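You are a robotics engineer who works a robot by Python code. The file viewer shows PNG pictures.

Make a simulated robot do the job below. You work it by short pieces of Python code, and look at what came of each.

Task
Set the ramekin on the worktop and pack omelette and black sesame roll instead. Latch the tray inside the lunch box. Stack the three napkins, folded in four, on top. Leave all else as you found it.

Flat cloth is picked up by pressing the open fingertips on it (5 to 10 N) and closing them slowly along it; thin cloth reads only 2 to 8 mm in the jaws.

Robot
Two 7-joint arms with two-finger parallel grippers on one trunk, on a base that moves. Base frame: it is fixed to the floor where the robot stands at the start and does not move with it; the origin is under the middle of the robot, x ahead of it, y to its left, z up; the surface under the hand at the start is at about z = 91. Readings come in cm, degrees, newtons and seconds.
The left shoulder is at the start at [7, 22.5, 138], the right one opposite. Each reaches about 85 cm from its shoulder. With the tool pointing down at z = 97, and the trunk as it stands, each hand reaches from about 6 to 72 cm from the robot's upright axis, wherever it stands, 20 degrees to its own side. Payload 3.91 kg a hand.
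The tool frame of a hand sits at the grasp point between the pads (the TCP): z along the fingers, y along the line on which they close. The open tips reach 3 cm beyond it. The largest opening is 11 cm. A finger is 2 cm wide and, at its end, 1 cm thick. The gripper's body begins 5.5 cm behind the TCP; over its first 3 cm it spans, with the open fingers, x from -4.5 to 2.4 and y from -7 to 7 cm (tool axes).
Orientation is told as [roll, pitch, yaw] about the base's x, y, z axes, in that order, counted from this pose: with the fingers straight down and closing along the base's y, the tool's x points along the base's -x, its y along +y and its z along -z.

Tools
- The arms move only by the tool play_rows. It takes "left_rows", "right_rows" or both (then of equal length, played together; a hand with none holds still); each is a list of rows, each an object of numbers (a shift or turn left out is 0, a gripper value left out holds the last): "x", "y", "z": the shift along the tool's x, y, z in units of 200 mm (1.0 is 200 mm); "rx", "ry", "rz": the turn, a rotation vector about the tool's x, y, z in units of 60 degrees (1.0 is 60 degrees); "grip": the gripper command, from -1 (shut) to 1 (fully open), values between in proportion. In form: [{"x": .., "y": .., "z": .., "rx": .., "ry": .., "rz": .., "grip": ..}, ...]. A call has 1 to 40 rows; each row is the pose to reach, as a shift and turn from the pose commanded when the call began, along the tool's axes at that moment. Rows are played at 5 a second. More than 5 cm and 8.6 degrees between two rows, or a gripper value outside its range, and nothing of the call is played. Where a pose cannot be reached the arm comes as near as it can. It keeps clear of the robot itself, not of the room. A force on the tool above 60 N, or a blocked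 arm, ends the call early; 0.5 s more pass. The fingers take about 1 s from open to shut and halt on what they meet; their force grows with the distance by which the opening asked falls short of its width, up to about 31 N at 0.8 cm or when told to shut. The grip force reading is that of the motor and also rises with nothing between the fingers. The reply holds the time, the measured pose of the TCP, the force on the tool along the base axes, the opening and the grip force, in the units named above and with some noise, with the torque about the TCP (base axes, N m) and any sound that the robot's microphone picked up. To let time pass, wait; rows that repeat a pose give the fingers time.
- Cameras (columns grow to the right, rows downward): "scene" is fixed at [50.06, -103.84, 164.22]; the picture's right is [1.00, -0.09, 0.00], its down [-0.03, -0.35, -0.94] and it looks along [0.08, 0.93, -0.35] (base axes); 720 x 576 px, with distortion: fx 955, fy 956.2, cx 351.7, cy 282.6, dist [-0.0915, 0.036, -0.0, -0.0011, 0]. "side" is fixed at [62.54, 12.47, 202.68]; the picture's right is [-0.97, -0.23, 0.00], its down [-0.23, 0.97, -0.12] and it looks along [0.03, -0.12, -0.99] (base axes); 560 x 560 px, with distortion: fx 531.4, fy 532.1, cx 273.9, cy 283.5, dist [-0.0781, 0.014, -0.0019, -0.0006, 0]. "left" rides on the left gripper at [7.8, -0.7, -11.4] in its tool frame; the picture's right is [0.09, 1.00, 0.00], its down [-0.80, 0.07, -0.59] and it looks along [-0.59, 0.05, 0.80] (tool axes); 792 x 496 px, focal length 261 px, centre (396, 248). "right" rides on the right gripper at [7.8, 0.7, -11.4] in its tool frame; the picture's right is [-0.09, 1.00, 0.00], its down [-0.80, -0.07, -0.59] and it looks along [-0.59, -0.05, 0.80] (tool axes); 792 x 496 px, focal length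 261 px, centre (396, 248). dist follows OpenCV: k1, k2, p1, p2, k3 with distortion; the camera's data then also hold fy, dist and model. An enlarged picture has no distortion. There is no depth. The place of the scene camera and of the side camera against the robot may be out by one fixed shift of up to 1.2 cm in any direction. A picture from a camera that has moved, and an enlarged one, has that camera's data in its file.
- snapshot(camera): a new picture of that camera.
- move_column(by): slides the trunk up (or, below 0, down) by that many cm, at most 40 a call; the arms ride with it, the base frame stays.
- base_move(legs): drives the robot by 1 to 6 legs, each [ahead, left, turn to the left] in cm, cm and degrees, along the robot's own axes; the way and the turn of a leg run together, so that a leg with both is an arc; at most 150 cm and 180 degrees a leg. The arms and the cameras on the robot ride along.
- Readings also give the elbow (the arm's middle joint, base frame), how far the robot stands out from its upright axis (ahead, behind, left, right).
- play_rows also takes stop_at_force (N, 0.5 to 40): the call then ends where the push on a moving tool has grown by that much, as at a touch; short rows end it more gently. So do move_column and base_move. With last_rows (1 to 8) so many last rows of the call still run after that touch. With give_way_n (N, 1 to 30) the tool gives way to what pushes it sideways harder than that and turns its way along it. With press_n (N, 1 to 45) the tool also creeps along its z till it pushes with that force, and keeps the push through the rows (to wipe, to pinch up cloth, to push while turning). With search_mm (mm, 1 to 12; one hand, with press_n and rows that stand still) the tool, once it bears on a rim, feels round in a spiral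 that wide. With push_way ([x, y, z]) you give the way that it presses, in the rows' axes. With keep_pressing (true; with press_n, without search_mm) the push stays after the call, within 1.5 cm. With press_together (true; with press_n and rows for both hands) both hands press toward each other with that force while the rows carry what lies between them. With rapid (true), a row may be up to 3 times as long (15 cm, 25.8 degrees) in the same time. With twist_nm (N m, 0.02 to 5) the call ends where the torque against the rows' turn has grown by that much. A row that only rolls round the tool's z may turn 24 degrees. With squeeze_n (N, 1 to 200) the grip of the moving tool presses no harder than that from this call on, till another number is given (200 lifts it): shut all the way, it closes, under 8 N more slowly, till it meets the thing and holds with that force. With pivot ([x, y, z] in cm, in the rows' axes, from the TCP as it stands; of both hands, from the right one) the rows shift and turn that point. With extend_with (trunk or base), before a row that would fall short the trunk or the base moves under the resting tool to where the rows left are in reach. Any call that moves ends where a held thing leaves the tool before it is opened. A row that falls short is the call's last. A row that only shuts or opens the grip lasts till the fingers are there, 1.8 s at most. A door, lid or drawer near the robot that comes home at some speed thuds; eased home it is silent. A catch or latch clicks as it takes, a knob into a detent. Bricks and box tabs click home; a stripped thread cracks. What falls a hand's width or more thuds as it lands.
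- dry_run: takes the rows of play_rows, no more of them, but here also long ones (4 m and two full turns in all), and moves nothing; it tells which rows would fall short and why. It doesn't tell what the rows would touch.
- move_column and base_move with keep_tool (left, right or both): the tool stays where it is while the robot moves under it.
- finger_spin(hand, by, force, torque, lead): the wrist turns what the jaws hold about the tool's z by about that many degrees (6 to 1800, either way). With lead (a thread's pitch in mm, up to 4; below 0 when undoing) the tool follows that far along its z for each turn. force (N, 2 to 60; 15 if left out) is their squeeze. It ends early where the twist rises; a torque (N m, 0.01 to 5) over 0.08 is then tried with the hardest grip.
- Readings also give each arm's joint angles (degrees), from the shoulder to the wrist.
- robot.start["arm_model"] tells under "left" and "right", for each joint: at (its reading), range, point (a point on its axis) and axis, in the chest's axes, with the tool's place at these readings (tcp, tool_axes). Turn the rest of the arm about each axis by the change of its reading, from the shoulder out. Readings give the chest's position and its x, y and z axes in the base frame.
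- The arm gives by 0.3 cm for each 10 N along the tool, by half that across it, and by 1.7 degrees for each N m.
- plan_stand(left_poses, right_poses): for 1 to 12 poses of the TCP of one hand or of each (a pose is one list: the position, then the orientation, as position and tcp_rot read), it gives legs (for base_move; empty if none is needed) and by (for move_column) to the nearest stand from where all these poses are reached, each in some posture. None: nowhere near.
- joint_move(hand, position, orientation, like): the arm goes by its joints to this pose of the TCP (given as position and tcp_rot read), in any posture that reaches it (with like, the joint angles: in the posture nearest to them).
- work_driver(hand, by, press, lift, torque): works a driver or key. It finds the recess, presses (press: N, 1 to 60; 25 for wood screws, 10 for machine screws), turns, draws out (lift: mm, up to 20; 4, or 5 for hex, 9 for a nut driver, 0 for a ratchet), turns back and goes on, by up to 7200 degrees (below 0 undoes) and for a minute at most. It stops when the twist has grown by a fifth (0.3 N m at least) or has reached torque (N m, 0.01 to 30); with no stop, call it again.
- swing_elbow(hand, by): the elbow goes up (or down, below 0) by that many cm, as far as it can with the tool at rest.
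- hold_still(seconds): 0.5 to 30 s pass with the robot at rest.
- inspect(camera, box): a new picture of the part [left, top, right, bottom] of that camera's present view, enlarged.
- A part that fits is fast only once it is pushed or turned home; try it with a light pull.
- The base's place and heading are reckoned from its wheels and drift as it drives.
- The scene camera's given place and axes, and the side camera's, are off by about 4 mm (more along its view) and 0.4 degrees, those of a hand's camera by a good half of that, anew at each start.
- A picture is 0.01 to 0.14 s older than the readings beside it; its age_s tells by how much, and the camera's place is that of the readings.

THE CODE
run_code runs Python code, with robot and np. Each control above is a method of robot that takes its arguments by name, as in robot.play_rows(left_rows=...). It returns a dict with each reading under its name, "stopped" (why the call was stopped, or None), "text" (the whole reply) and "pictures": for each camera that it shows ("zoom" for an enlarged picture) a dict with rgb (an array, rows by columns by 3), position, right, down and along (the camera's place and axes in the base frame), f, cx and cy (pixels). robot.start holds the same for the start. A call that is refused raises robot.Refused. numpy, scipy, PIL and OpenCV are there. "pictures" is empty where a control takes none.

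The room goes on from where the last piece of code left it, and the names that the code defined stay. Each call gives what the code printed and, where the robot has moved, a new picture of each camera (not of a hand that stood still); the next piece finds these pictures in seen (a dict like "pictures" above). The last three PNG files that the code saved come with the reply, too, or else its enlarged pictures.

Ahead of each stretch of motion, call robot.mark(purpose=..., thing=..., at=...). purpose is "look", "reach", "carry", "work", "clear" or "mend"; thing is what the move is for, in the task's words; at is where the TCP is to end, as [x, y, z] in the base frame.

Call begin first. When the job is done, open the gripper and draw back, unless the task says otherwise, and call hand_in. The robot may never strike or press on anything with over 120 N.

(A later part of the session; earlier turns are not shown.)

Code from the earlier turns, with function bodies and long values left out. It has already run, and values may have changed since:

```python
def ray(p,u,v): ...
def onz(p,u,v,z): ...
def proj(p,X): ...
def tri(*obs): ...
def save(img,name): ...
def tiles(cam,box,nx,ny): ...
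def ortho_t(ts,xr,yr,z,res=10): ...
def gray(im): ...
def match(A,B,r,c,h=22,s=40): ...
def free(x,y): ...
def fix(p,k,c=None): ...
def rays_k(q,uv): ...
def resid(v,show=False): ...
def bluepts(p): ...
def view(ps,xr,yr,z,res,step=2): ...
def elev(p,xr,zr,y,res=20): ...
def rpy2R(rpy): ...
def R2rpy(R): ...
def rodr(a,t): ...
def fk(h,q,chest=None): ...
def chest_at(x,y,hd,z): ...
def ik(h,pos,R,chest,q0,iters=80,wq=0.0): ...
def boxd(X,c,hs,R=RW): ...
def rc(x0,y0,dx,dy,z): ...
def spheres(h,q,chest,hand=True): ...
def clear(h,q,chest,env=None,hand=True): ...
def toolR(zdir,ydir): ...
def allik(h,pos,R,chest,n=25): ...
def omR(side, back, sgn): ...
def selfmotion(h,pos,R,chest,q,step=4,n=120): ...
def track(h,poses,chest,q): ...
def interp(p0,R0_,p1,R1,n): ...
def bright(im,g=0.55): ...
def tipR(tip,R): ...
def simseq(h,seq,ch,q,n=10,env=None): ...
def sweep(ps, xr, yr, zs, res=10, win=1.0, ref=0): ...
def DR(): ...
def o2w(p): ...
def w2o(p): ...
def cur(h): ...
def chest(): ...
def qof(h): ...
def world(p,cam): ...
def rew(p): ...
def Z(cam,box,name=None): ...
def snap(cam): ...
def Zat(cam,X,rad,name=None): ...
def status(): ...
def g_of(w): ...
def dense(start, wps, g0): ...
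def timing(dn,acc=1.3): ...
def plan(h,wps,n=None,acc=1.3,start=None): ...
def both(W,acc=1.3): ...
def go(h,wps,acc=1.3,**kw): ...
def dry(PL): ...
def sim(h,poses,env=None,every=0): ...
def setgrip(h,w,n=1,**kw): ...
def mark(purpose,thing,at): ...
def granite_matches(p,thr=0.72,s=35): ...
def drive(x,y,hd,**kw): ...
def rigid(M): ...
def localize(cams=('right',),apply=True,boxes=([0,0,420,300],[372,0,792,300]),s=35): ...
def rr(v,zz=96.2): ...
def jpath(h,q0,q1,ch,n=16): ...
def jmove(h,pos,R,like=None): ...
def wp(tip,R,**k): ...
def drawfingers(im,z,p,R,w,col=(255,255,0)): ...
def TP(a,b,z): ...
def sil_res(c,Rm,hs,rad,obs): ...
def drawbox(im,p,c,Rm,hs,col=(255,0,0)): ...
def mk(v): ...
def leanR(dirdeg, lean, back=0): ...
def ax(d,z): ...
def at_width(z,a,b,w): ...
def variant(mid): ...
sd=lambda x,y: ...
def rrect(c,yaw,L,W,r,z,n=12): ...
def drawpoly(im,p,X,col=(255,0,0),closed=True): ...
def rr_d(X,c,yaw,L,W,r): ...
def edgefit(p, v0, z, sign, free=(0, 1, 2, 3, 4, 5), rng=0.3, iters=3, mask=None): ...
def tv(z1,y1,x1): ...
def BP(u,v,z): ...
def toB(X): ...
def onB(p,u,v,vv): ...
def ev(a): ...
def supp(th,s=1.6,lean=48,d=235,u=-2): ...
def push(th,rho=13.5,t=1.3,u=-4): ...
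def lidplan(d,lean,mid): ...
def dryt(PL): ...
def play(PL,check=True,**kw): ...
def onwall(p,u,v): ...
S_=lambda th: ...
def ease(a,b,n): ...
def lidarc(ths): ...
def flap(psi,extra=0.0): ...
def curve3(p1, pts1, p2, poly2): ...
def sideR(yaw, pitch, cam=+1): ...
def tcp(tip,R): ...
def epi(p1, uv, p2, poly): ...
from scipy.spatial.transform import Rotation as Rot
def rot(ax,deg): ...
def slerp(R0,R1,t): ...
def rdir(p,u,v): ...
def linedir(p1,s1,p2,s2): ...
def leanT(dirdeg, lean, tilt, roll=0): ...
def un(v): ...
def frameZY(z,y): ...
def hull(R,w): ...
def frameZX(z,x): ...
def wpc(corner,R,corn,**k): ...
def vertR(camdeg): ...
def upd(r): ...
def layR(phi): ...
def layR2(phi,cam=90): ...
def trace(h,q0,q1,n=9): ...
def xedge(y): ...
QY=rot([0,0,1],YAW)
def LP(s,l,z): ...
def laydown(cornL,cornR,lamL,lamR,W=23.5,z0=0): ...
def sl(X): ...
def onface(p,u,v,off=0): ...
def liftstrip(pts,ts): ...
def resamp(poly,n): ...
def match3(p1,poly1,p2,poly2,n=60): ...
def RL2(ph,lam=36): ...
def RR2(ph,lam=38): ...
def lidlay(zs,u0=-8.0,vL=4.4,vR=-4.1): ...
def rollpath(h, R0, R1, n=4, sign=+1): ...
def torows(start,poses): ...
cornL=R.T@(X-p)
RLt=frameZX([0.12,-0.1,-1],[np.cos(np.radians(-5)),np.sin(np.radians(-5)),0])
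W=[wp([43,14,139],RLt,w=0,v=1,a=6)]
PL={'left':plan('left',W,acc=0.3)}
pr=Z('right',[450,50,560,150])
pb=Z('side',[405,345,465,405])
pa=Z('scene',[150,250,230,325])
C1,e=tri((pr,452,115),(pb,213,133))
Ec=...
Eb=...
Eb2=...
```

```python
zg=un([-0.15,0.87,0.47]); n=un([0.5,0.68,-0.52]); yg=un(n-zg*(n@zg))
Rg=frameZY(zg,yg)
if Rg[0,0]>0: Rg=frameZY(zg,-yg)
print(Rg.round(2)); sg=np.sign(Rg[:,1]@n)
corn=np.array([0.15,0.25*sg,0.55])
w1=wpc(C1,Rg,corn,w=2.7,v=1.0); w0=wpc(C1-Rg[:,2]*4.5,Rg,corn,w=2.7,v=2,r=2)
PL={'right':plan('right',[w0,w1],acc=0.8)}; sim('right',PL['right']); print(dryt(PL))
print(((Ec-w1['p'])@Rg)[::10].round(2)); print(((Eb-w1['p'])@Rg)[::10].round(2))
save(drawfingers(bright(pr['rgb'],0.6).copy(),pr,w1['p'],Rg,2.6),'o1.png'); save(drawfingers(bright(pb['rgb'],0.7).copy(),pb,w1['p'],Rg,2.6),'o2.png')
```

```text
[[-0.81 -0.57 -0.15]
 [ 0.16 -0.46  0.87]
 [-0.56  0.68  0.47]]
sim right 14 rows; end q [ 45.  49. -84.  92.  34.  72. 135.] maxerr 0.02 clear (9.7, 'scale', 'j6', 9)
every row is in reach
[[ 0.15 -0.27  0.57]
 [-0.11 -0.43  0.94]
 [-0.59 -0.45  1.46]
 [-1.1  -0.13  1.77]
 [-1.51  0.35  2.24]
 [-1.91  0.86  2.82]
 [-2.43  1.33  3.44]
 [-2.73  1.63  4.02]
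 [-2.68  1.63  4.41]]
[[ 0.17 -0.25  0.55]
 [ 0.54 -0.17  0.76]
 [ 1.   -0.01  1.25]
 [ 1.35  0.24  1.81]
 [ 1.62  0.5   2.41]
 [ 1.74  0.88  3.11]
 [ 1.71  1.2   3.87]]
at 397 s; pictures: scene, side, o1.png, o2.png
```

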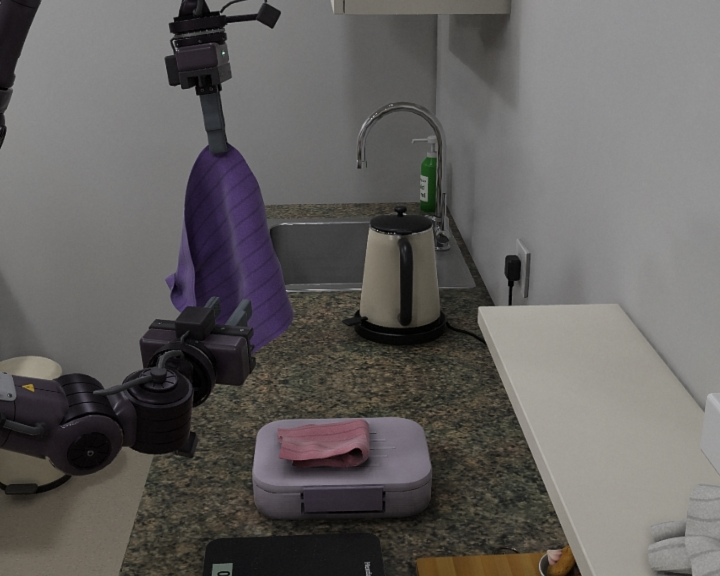

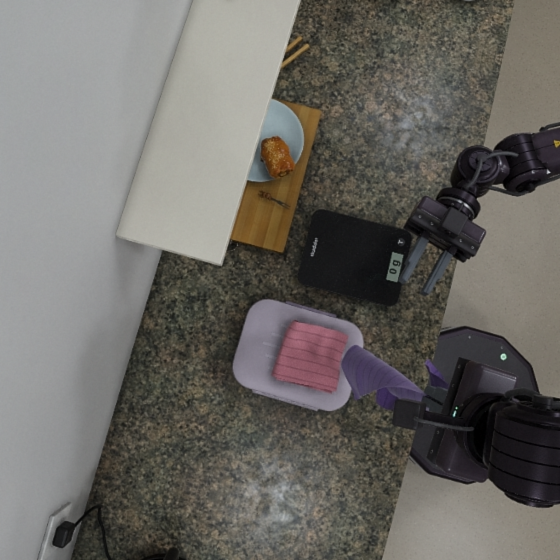

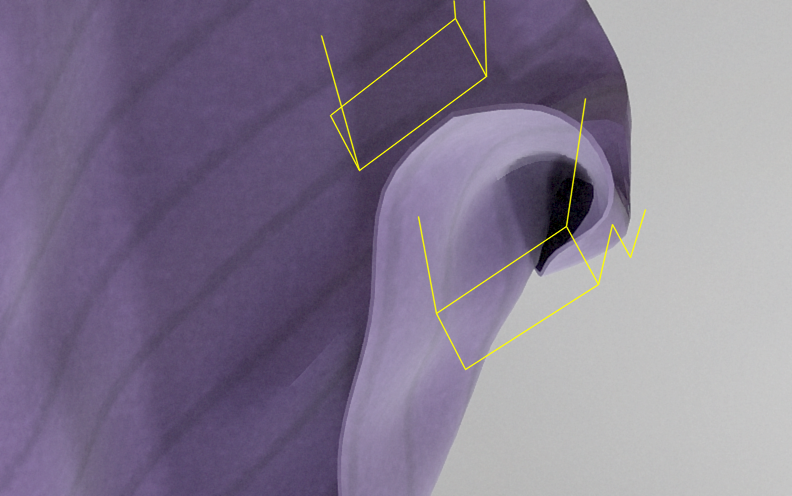

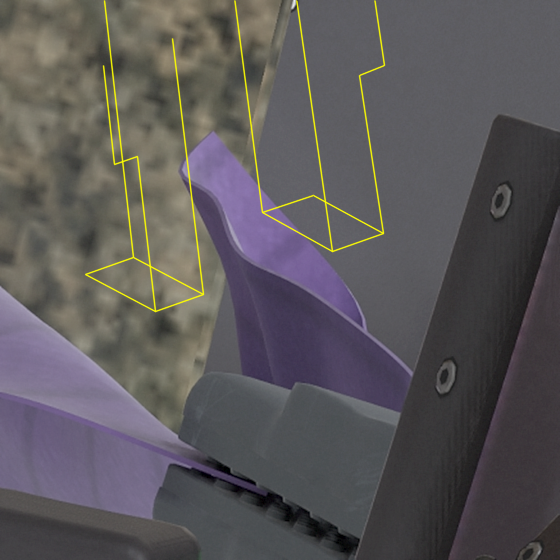

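```python
w0=wpc(C1-Rg[:,2]*3.6,Rg,corn,w=2.8,v=2.2)
mark('reach','second corner of the purple napkin',w1['p'])
go('right',[w0],acc=0.9); status()
pr=Z('right',[330,110,470,270]); pb=Z('side',[405,345,465,405]); pa=Z('scene',[150,250,230,335])
save(bright(pr['rgb'],0.6),'o1.png'); save(bright(pb['rgb'],0.7),'o2.png'); save(bright(pa['rgb'],0.6),'o3.png'); print(proj(pr,C1),proj(pb,C1),proj(pa,C1))
```

```text
left pos [ 42.67  14.25 141.94] rpy [  4.9   7.3 175.8] w 0.18 ff 30.9 F [2.3, 1.9, 0.0] q [155, 6, -123, 86, -62, 60, -11] elb [ 17.  40. 165.]
right pos [ 39.02   5.44 117.53] rpy [124.8 -34.3 -12. ] w 2.7 ff 0.1 F [0.8, 4.1, 2.4] q [41, 50, -79, 87, 36, 78, 138] elb [ 14. -28. 123.]
base [-4.52, 16.68, -3.0] chest z 138.15 t 399.5 stopped None
[[374.03 274.93]] [[208.9  132.43]] [[366.21 451.39]]
at 400 s; pictures: scene, right, side, o1.png, o2.png, o3.png
```

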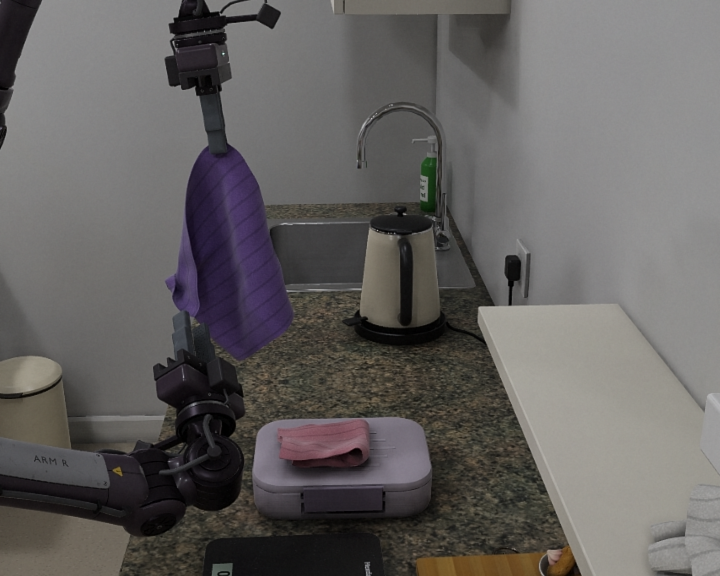

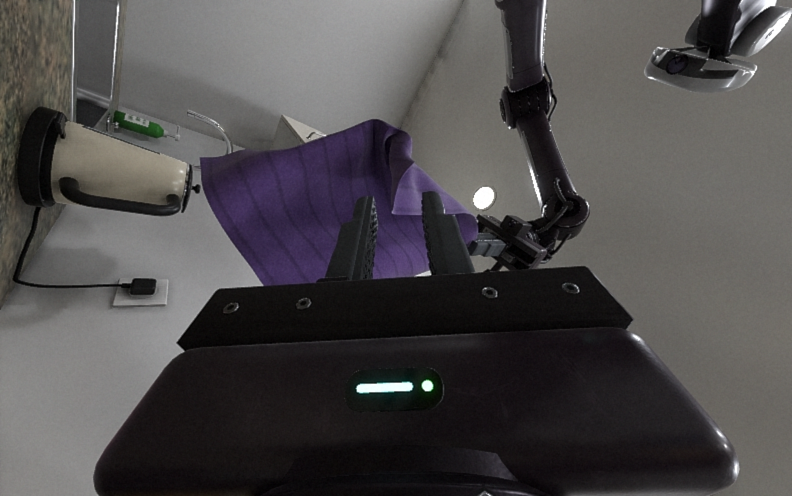

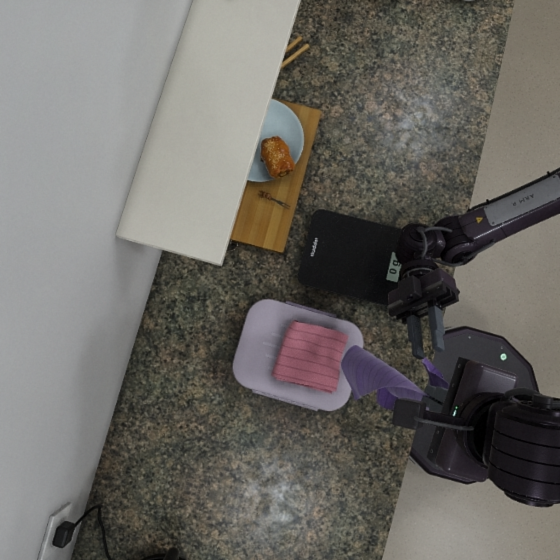

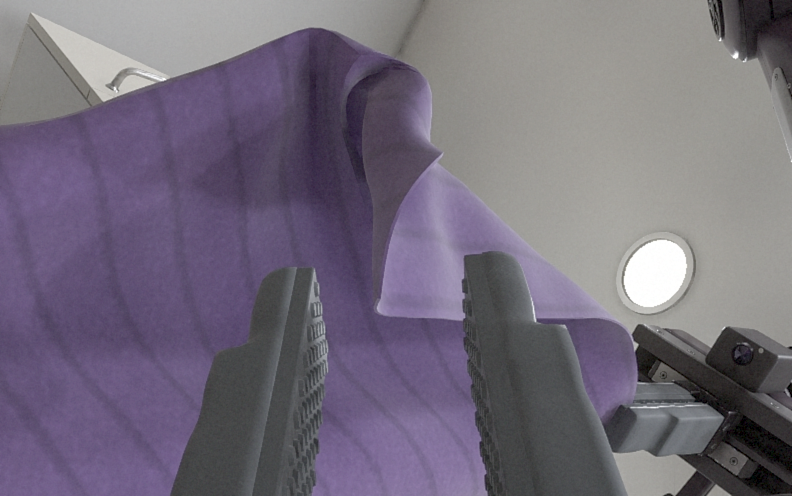

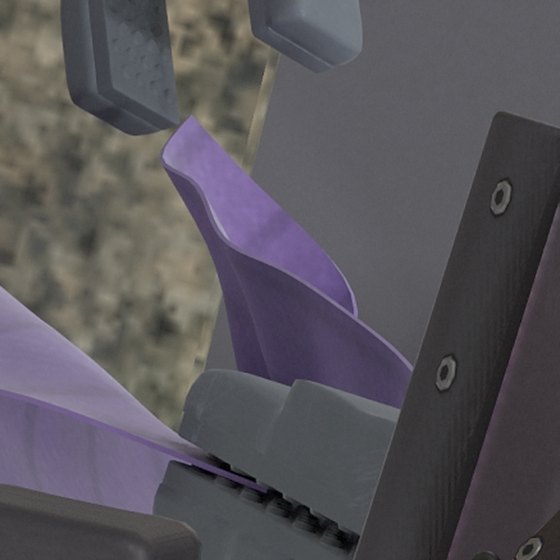

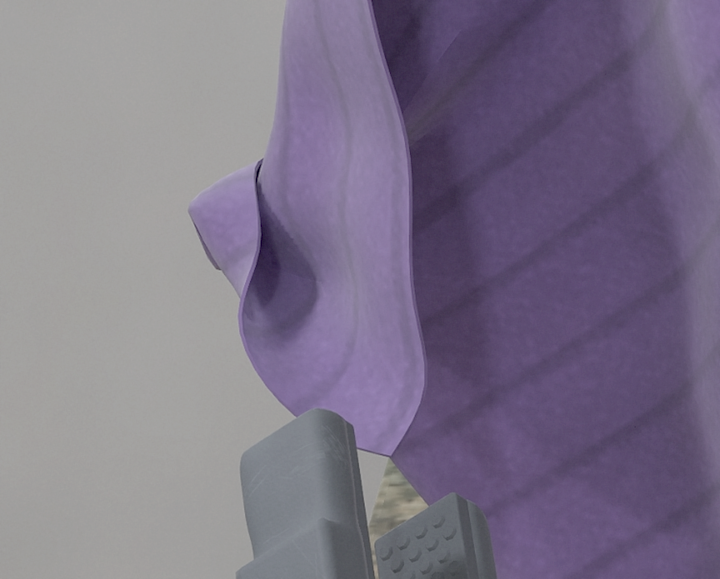

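```python
C1b,e=tri((pb,191,115),(pa,391,457)); print(C1b,e,proj(pr,C1b))
Cg=(C1b*0.7+C1*0.3)
w1=wpc(Cg,Rg,np.array([0.15,-0.3,0.65]),w=2.8,v=0.9)
go('right',[w1],acc=0.6); status()
pr=Z('right',[330,130,470,290]); pb=Z('side',[405,335,465,395]); pa=Z('scene',[150,250,230,335])
save(bright(pr['rgb'],0.6),'o1.png'); save(bright(pb['rgb'],0.7),'o2.png'); save(bright(pa['rgb'],0.6),'o3.png')
```

```text
[ 38.83   8.91 119.16] [0.06 0.06] [[368.6  297.27]]
left pos [ 42.67  14.27 141.94] rpy [  4.9   7.3 175.8] w 0.18 ff 31.1 F [2.4, 1.9, 0.0] q [155, 6, -123, 86, -62, 60, -11] elb [ 17.  40. 165.]
right pos [ 38.76   8.28 119.1 ] rpy [124.5 -34.1 -11.3] w 2.7 ff 0.0 F [1.1, 2.3, 2.7] q [45, 49, -83, 91, 33, 73, 135] elb [ 15. -28. 123.]
base [-4.52, 16.68, -3.0] chest z 138.15 t 401.2 stopped None
at 401 s; pictures: scene, right, side, o1.png, o2.png, o3.png
```

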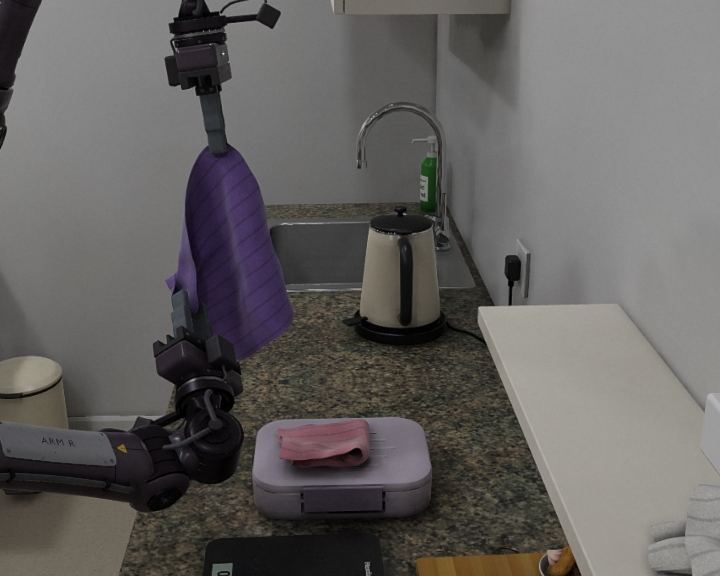

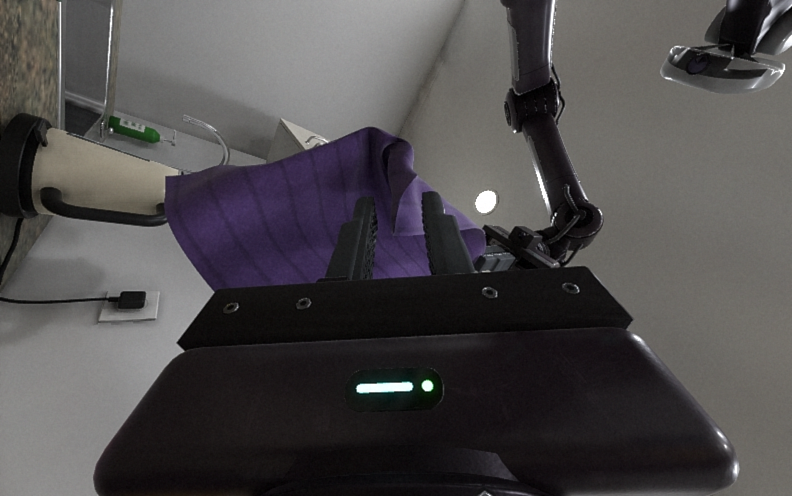

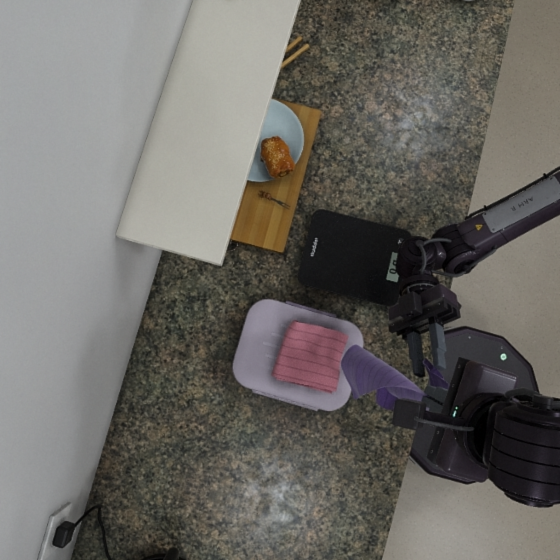

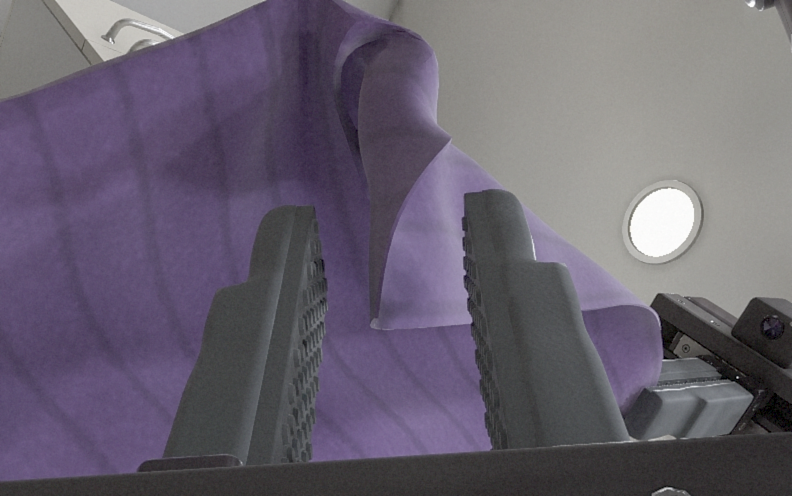

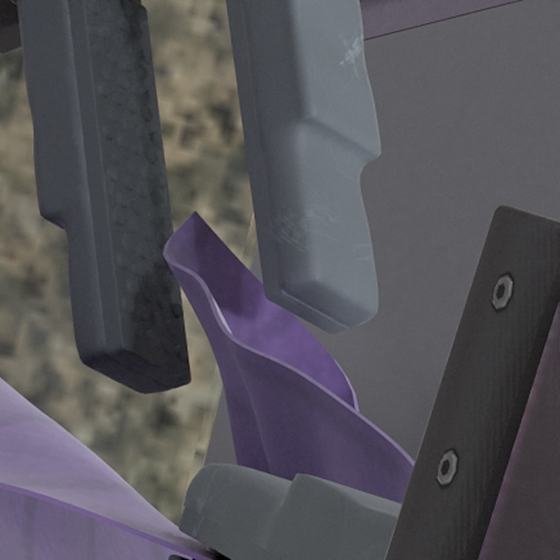

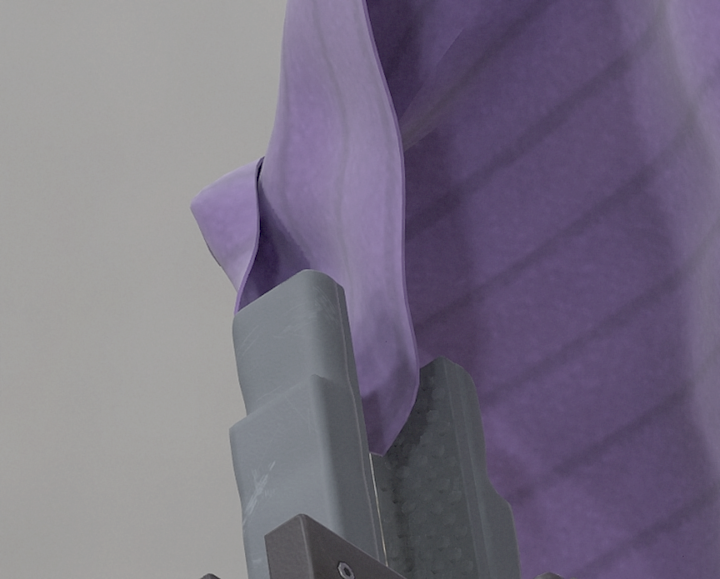

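```python
X,e=tri((pb,196,211),(pa,386,457)); p,R=cur('right'); cornR=R.T@(X-p); print(X,e,cornR)
setgrip('right',0,2); status()
cornR[1]=0; cornL[1]=0
def spread(cornL,cornR,cL1,cR1,RL1,RR1,W=23.3,n=5,lift=0,sL=0,sR=0):
    pL,RL=cur('left'); pR,RR=cur('right'); a=pL+RL@cornL; b=pR+RR@cornR
    c0=(a+b)/2; c1=(cL1+cR1)/2; d0=a-b; d1=cL1-cR1; L0=np.linalg.norm(d0); L1=np.linalg.norm(d1)
    ax=un(np.cross(d0,d1)); an=np.degrees(np.arccos(un(d0)@un(d1)))
    RsL,rl=rollpath('left',RL,RL1,n,sL); RsR,rr=rollpath('right',RR,RR1,n,sR); print('rolls',round(rl),round(rr),'L0',round(L0,1))
    WL=[];WR=[]
    for i,t in enumerate(np.linspace(0,1,n+1)[1:]):
        c=c0+(c1-c0)*t+[0,0,lift*np.sin(np.pi*t)]; d=rot(ax,an*t)@un(d0)*(L0+(L1-L0)*t-0.8*np.sin(np.pi*t))
        WL.append(wpc(c+d/2,RsL[i],cornL,w=0,v=2,r=4)); WR.append(wpc(c-d/2,RsR[i],cornR,w=0,v=2,r=4))
    return WL,WR
def syncplan(WL,WR,cornL,cornR,n):
    # both hands on one clock: waypoint i is met by both at the same row
    from scipy.interpolate import CubicSpline
    from scipy.spatial.transform import RotationSpline
    out={}
    s=np.linspace(0,1,n+1)[1:]; e=0.22; 
    u=np.where(s<e,s*s/(2*e),np.where(s>1-e,1-e-(1-s)**2/(2*e),s-e/2))/(1-e)
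    for h,W,c in (('left',WL,cornL),('right',WR,cornR)):
        p,R=cur(h); Ps=[p+R@c]+[w['p']+w['R']@c for w in W]; Rs=[R]+[w['R'] for w in W]; t=np.linspace(0,1,len(Ps))
        cs=CubicSpline(t,np.array(Ps),bc_type='natural'); rs=RotationSpline(t,Rot.from_matrix(np.array(Rs)))
        out[h]=[(cs(x)-rs(x).as_matrix()@c,rs(x).as_matrix(),-1) for x in np.clip(u,0,1)]
    return out
def steps(PL):
    for h,v in PL.items():
        v=[cur(h)+(0,)]+v
        print(h,'max step',round(max(np.linalg.norm(a[0]-b[0]) for a,b in zip(v,v[1:])),2),round(max(np.degrees(Rot.from_matrix(a[1].T@b[1]).magnitude()) for a,b in zip(v,v[1:])),2))
lamL,lamR=26,36
WL,WR=spread(cornL,cornR,LP(4.5,-8.2,124.5),LP(4.5,-31.5,124.5),QY@leanT(90,lamL,-4),QY@leanT(270,lamR,8),lift=1)
PL=syncplan(WL,WR,cornL,cornR,24); steps(PL)
print([round(float(np.linalg.norm(a[0]+a[1]@cornL-b[0]-b[1]@cornR)),1) for a,b in zip(PL['left'],PL['right'])])
sim('left',PL['left'],every=4); sim('right',PL['right'],every=4); print(dryt(PL))
```

```text
[ 38.73   8.97 119.14] [0.06 0.06] [ 0.11 -0.28  0.62]
left pos [ 42.67  14.26 141.94] rpy [  4.9   7.3 175.8] w 0.18 ff 30.8 F [2.4, 1.8, 0.0] q [155, 6, -123, 86, -62, 60, -11] elb [ 17.  40. 165.]
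right pos [ 38.71   8.25 119.11] rpy [124.5 -34.1 -11.3] w 0.18 ff 31.0 F [0.4, 2.7, 2.6] q [45, 49, -83, 91, 34, 73, 135] elb [ 15. -28. 123.]
base [-4.52, 16.68, -3.0] chest z 138.15 t 402.4 stopped None
rolls -120 -65 L0 23.4
left max step 2.04 6.48
right max step 1.27 5.56
[23.4, 23.3, 23.2, 23.1, 23.0, 22.9, 22.9, 22.8, 22.7, 22.6, 22.6, 22.5, 22.5, 22.6, 22.6, 22.7, 22.8, 22.9, 22.9, 23.0, 23.1, 23.2, 23.3, 23.3]
0 [ 42.6  14.5 141.9] [ 155.    6. -123.   87.  -62.   59.  -10.] 0.0 (39.7, 'wall', 'cam')
4 [ 41.4  18.9 141. ] [ 154.   18. -120.   96.  -65.   54.    3.] 0.0 (41.3, 'wall', 'cam')
8 [ 39.2  26.4 138.6] [ 154.   37. -119.  110.  -69.   47.   24.] 0.0 (43.5, 'shelf', 'body')
12 [ 37.3  33.3 135.2] [ 155.   55. -122.  120.  -74.   42.   41.] 0.0 (45.7, 'box', 'body')
16 [ 35.5  39.7 130.9] [ 157.   73. -127.  125.  -81.   37.   54.] 0.0 (43.8, 'top', 'body')
20 [ 34.1  44.7 126.4] [ 170.   84. -147.  124.  -84.   32.   64.] 1.1 (39.6, 'top', 'body')
sim left 24 rows; end q [ 170.   86. -147.  124.  -84.   30.   69.] maxerr 2.24 clear (38.9, 'top', 'body', 23)
0 [ 38.7   8.3 119.1] [ 45.  49. -83.  91.  33.  72. 135.] 0.0 (11.3, 'scale', 'j6')
4 [ 39.3   9.5 119.5] [ 60.  52. -96.  94.  27.  66. 122.] 0.0 (13.6, 'box', 'body')
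8 [ 40.3  12.  120.5] [  82.   53. -111.  100.   13.   56.  103.] 0.0 (15.8, 'box', 'cam')
12 [ 41.3  15.2 121.9] [ 100.   46. -119.  103.   -1.   46.   90.] 0.0 (19.1, 'box', 'cam')
16 [ 42.1  19.1 123.4] [ 114.   34. -122.  102.  -11.   40.   82.] 0.0 (24.4, 'box', 'cam')
20 [ 42.6  23.4 124.7] [ 123.   19. -123.   97.  -18.   41.   77.] 0.0 (25.7, 'shelf', 'cam')
sim right 24 rows; end q [ 125.   15. -123.   95.  -20.   42.   76.] maxerr 0.01 clear (11.3, 'scale', 'j6', 0)
left hand would fall short: row 21, 22, 23, 24 (row 21: joint 1, 3, 5 at its end (1 is at the shoulder); short by 1.4 cm and 4.0 degrees; another posture of the arm reaches the last pose; with extend_with the robot looks for a place from which the rows are in reach)
at 403 s; pictures: scene, right, side
```

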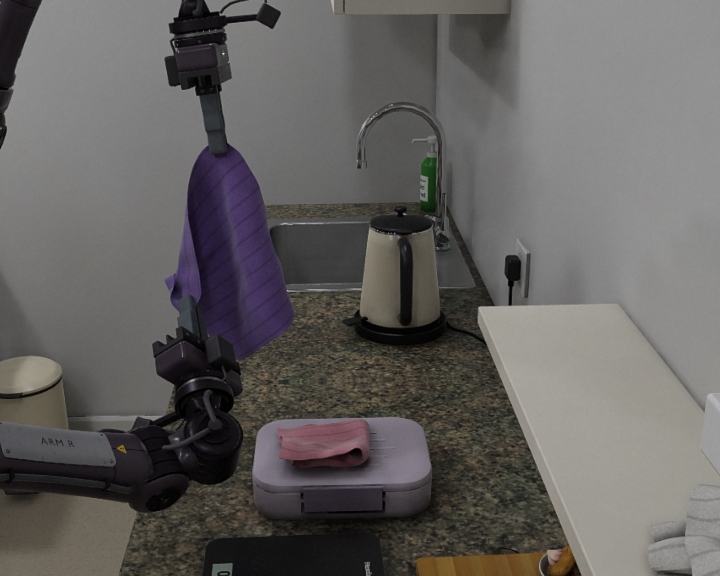

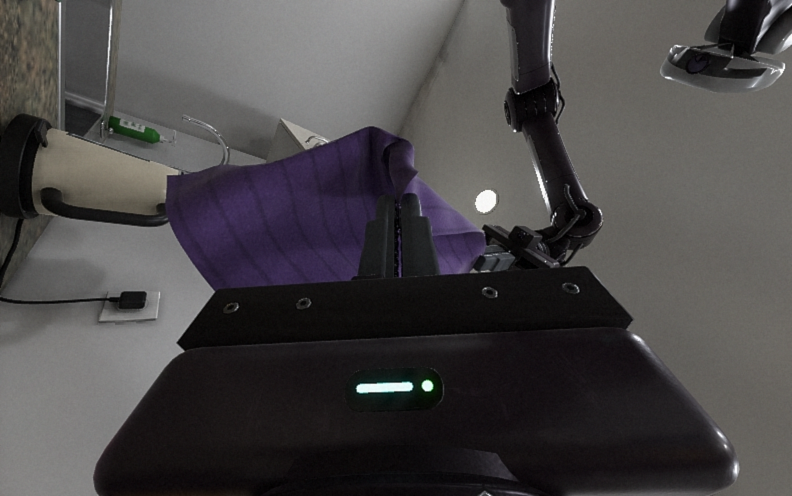

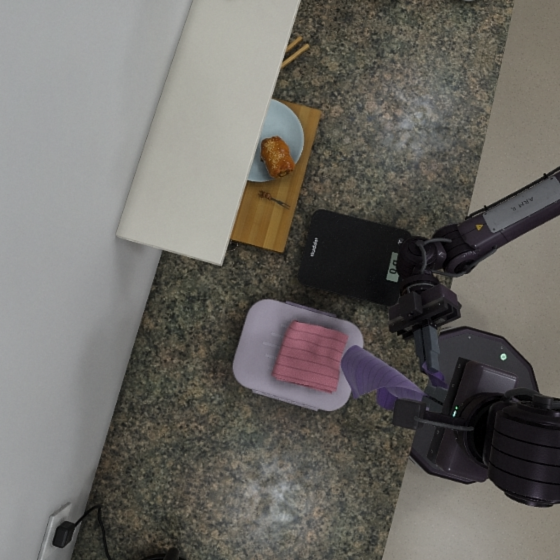

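```python
def spreadvar(extra,tilt,end_s=4.5,end_z=124.5,dx=0,phE=-4):
    WL,WR=spread(cornL,cornR,LP(end_s,-8.2,end_z),LP(end_s,-31.5,end_z),QY@leanT(90,lamL,phE),QY@leanT(270,lamR,8),lift=0)
    for i,(w,wr) in enumerate(zip(WL,WR)):
        t=(i+1)/len(WL); k=np.sin(np.pi*t); c=w['p']+w['R']@cornL+[dx*k,0,0]
        R_=rot([0,1,0],-tilt*k)@rot([1,0,0],-extra*k)@w['R']; w['R']=R_; w['p']=c-R_@cornL; wr['p']=wr['p']+[dx*k,0,0]
    return syncplan(WL,WR,cornL,cornR,25)
for a in [(15,0,4.5,124.5,0),(25,0,4.5,124.5,0),(15,0,4.5,124.5,5),(20,-8,6,123,4),(25,0,8,123,4)]:
    PL=spreadvar(*a); print(a); steps(PL); sim('left',PL['left']); print(dryt(PL)[:160])
```

```text
rolls -120 -65 L0 23.4
(15, 0, 4.5, 124.5, 0)
left max step 2.02 7.04
right max step 1.26 5.34
sim left 25 rows; end q [ 170.   86. -147.  124.  -84.   30.   69.] maxerr 2.22 clear (38.9, 'top', 'body', 23)
left hand would fall short: row 21, 22, 23, 24, 25 (row 21: joint 1, 5 at its end (1 is at the shoulder); short by 0.8 cm and 2.0 degrees; another posture of th
rolls -120 -65 L0 23.4
(25, 0, 4.5, 124.5, 0)
left max step 2.03 7.89
right max step 1.26 5.34
sim left 25 rows; end q [ 48.  95. -26. 125. -84.  32.  65.] maxerr 0.2 clear (38.3, 'top', 'body', 24)
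left hand would fall short: row 21, 22, 23, 24, 25 (row 21: joint 1, 5 at its end (1 is at the shoulder); short by 1.3 cm and 5.0 degrees; another posture of th
rolls -120 -65 L0 23.4
(15, 0, 4.5, 124.5, 5)
left max step 2.03 7.04
right max step 1.37 5.34
sim left 25 rows; end q [ 170.   86. -147.  124.  -84.   30.   69.] maxerr 2.24 clear (38.9, 'top', 'body', 24)
left hand would fall short: row 22, 23, 24, 25 (row 22: joint 1, 3, 5 at its end (1 is at the shoulder); short by 0.7 cm and 2.0 degrees; another posture of the
rolls -120 -65 L0 23.4
(20, -8, 6, 123, 4)
left max step 2.01 7.75
right max step 1.3 5.34
sim left 25 rows; end q [ 165.   87. -147.  120.  -84.   29.   64.] maxerr 1.04 clear (36.6, 'top', 'body', 24)
left hand would fall short: row 23, 24, 25 (row 23: joint 3, 5 at its end (1 is at the shoulder); short by 0.5 cm and 1.0 degrees; another posture of the arm re
rolls -120 -65 L0 23.4
(25, 0, 8, 123, 4)
left max step 2.06 7.89
right max step 1.31 5.34
sim left 25 rows; end q [ 165.   87. -147.  117.  -84.   28.   61.] maxerr 0.05 clear (36.8, 'top', 'body', 24)
every row is in reach
at 403 s; pictures: scene, side
```

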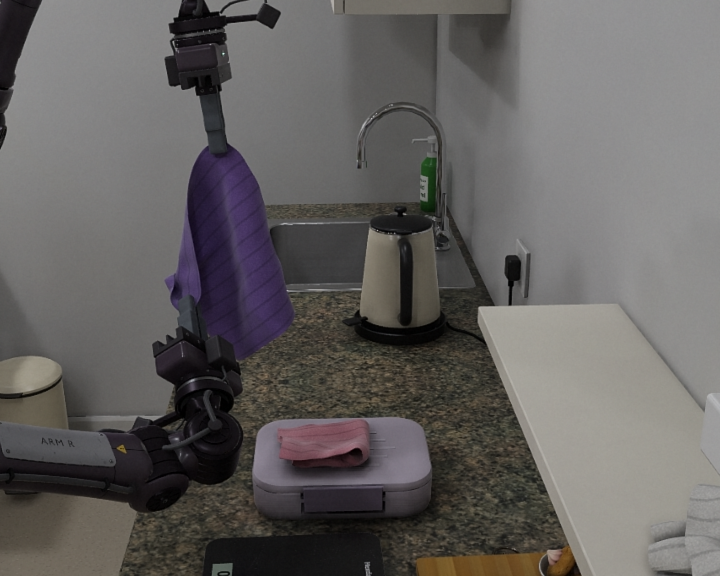

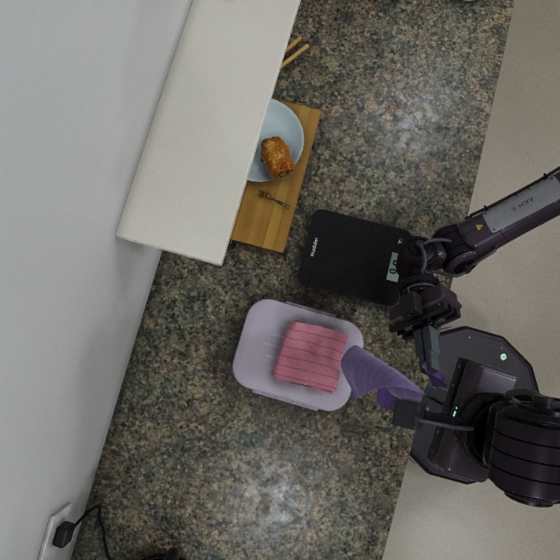

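```python
def simseq(h,poses,every=0): return sim(h,poses,every=every)
def laydown2(cornL,cornR,lamL,lamR,W=23.3,endL=18.4,endR=16.7,start=None):
    path=[(3,120.5,2.8,5),(-1.8,117.4,1.5,1.2),(-1.1,115.3,1.2,1),(1.9,112.3,1.5,2),(7.4,107.8,1.6,2),(12.4,104.8,1.6,2),(None,103,1.6,0)]
    ls=[-6,0,0,0,0,0,0]
    phL=[-6,-12,-10,0,12,20,26]; phR=[8,8,8,10,18,23,27]
    WL=[wpc(LP(endL if s is None else s,l-0.2,z),QY@leanT(90,lamL,ph),cornL,w=0,v=v,r=r_) for (s,z,v,r_),ph,l in zip(path,phL,ls)]
    WR=[wpc(LP(endR if s is None else s,l-0.2-W,z),QY@leanT(270,lamR,ph),cornR,w=0,v=v,r=r_) for (s,z,v,r_),ph,l in zip(path,phR,ls)]
    st=start or {h:cur(h) for h in ('left','right')}; Wd={'left':WL,'right':WR}
    n=max(len(plan(h,Wd[h],acc=0.6,start=st[h])) for h in Wd); return {h:plan(h,Wd[h],n,0.6,start=st[h]) for h in Wd}
for lamL,es,ez,ph in [(35,7,123,-4),(35,9,123.5,0),(38,7,123,-4)]:
    PL=spreadvar(12,0,es,ez,2,ph); print(lamL,es); steps(PL)
    LD=laydown2(cornL,cornR,lamL,lamR,start={h:PL[h][-1][:2] for h in PL})
    sim('left',PL['left']); sim('left',PL['left']+LD['left']); sim('right',PL['right']+LD['right']); print(dryt({h:PL[h]+LD[h] for h in PL})[:200])
```

```text
rolls -120 -65 L0 23.4
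35 7
left max step 2.03 7.05
right max step 1.27 5.34
sim left 25 rows; end q [ 142.   97. -121.  119.  -84.   29.   58.] maxerr 0.02 clear (36.0, 'top', 'cam', 24)
sim left 51 rows; end q [  98.   99. -125.  102.  -26.   14.   22.] maxerr 0.02 clear (13.5, 'top', 'body', 50)
sim right 51 rows; end q [  94.  -12. -137.   60.   -0.   20.   65.] maxerr 0.02 clear (8.8, 'box', 'body', 50)
every row is in reach
rolls -119 -65 L0 23.4
35 9
left max step 2.05 6.97
right max step 1.31 5.34
sim left 25 rows; end q [ 148.   96. -126.  117.  -83.   27.   56.] maxerr 0.02 clear (36.6, 'top', 'cam', 24)
sim left 52 rows; end q [  99.   99. -126.  102.  -26.   14.   22.] maxerr 0.02 clear (13.5, 'top', 'body', 51)
sim right 52 rows; end q [  94.  -13. -138.   60.    1.   20.   66.] maxerr 0.02 clear (8.8, 'box', 'body', 51)
every row is in reach
rolls -121 -65 L0 23.4
38 7
left max step 2.03 7.13
right max step 1.27 5.34
sim left 25 rows; end q [ 145.  100. -124.  119.  -84.   30.   57.] maxerr 0.02 clear (35.3, 'top', 'cam', 24)
sim left 51 rows; end q [ 105.  100. -132.  101.  -26.   18.   21.] maxerr 0.02 clear (13.3, 'top', 'body', 50)
sim right 51 rows; end q [  94.  -12. -137.   60.   -0.   20.   65.] maxerr 0.02 clear (8.8, 'box', 'body', 50)
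every row is in reach
at 403 s; pictures: scene, side
```

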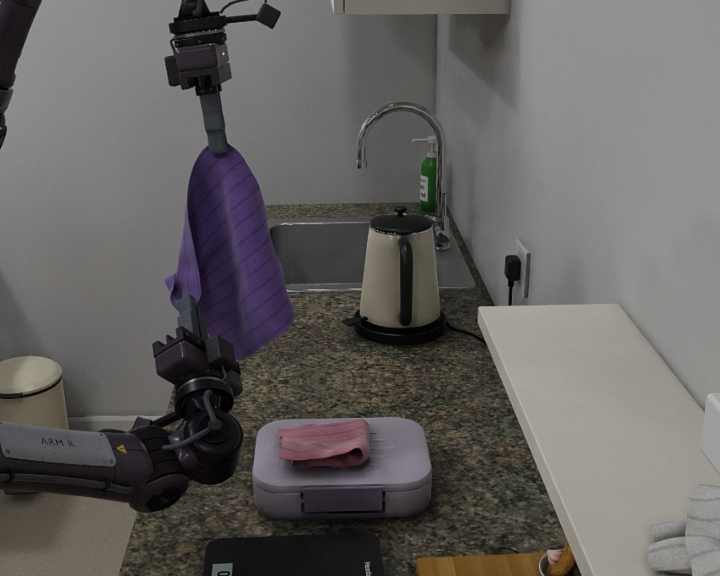

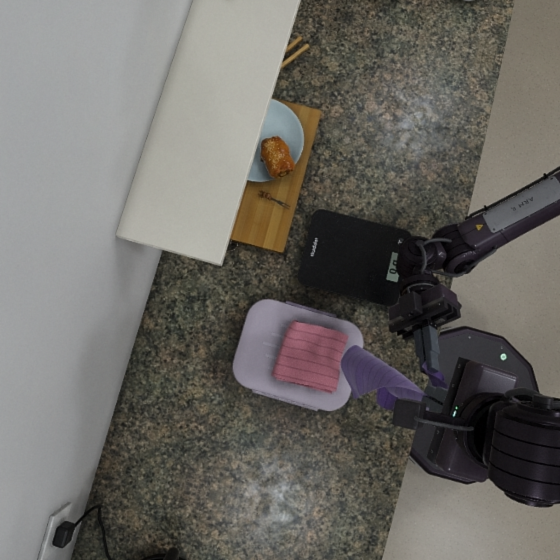

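```python
lamL=35
PL=spreadvar(12,0,7.5,123,2,-2); sim('left',PL['left'])
mark('work','purple napkin: spread it by two corners',PL['left'][-1][0])
play(PL); status()
pa=Z('scene',[110,170,350,400]); pb=Z('side',[370,410,490,560])
save(bright(pa['rgb'],0.6),'o1.png'); save(bright(pb['rgb'],0.7),'o2.png')
```

```text
rolls -120 -65 L0 23.4
sim left 25 rows; end q [ 146.   98. -125.  119.  -84.   28.   57.] maxerr 0.02 clear (36.1, 'top', 'cam', 24)
left pos [ 36.55  47.34 123.76] rpy [ -2.6 -34.8 -65.7] w 0.18 ff 30.9 F [2.1, 1.3, 3.7] q [140, 97, -119, 119, -83, 28, 58] elb [  4.  69. 136.]
right pos [ 45.5   25.64 123.57] rpy [ -9.7 -35.7 118.8] w 0.18 ff 30.9 F [2.3, 1.5, 0.9] q [125, 9, -130, 88, -10, 44, 80] elb [ 26. -10. 154.]
base [-4.52, 16.68, -3.0] chest z 138.08 t 408.8 stopped None
at 409 s; pictures: scene, right, left, side, o1.png, o2.png
```

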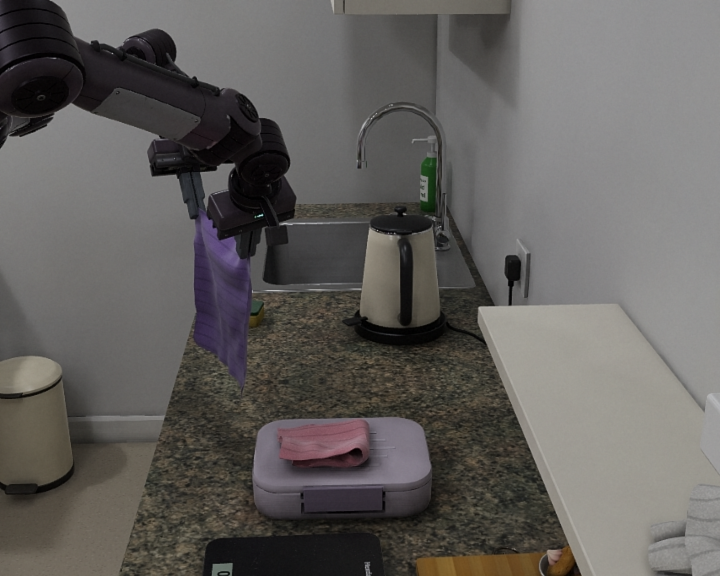

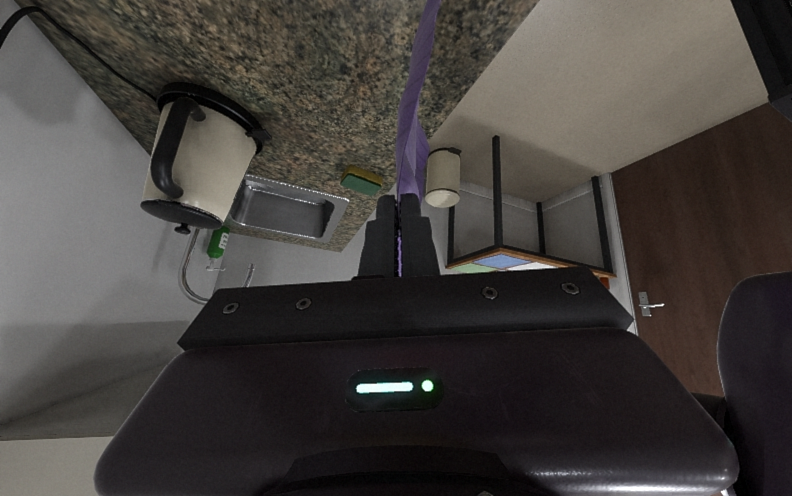

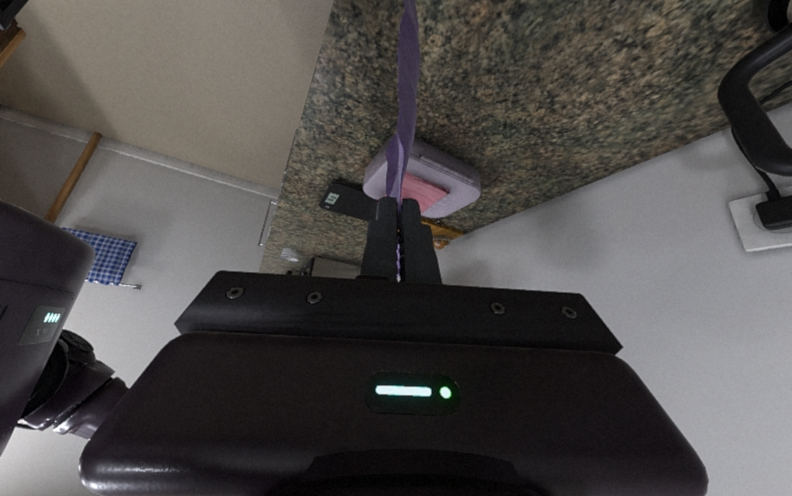

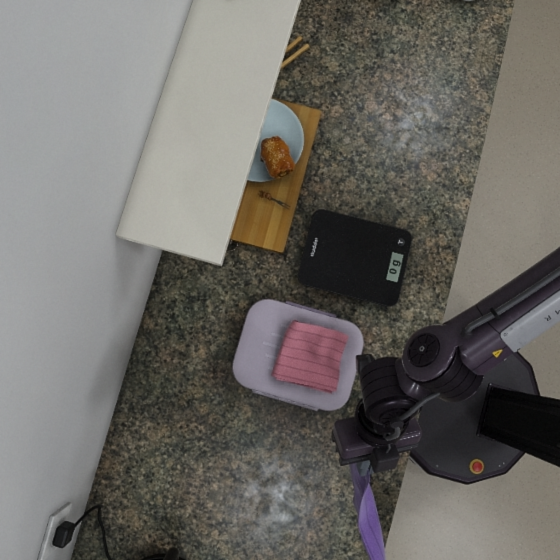

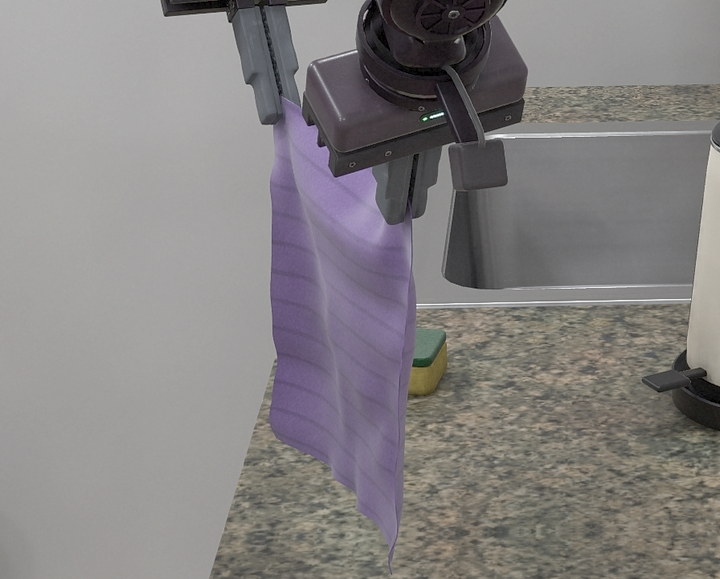

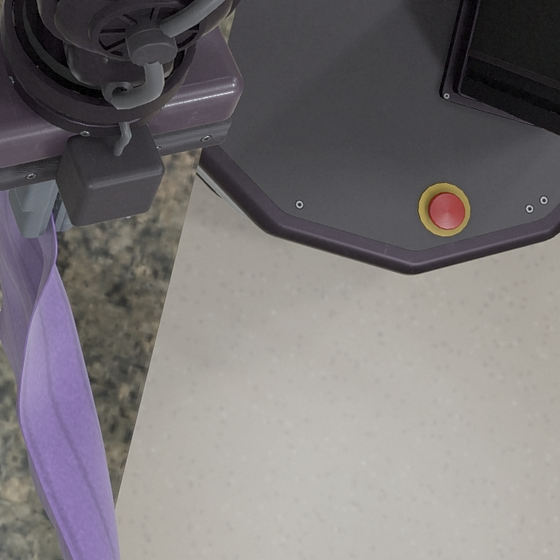

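```python
def ony(p,u,v,y):
    o,d=ray(p,u,v); return o+d*(y-o[1])/d[1]
print(ony(pa,392,575,26).round(1),ony(pa,272,428,47).round(1))
LD=laydown2(cornL,cornR,35,33,endL=17.6,endR=16.2); steps(LD); sim('left',LD['left']); sim('right',LD['right'])
mark('work','purple napkin: lay its lower half on the worktop',LD['left'][-1][0])
play(LD); status()
pa=Z('scene',[130,280,350,440]); pb=Z('side',[280,420,440,560]); pl=Z('left',[150,0,560,260]); pr=Z('right',[330,0,740,260])
save(bright(pa['rgb'],0.6),'o1.png'); save(bright(pl['rgb'],0.7),'o2.png'); save(bright(pr['rgb'],0.7),'o3.png')
```

```text
[43.5 26.  98.5] [34.9 47.  99.2]
left max step 2.18 3.49
right max step 2.14 1.72
sim left 26 rows; end q [  99.  100. -126.  104.  -27.   13.   22.] maxerr 0.01 clear (13.5, 'top', 'body', 25)
sim right 26 rows; end q [  97.  -13. -139.   64.   -1.   17.   68.] maxerr 0.02 clear (9.1, 'box', 'body', 25)
left pos [ 42.4   57.95 103.74] rpy [ 30.8 -31.5 -84.2] w 0.18 ff 30.8 F [0.0, 3.5, 0.9] q [86, 99, -115, 105, -24, 14, 24] elb [  2.  69. 137.]
right pos [ 50.34  36.32 103.47] rpy [-31.  -29.  128.9] w 0.18 ff 30.7 F [0.4, 0.4, 1.4] q [91, -8, -126, 63, -14, 16, 54] elb [ 31.  -2. 137.]
base [-4.52, 16.68, -3.0] chest z 138.06 t 415.2 stopped None
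at 415 s; pictures: scene, right, left, side, o1.png, o2.png, o3.png
```

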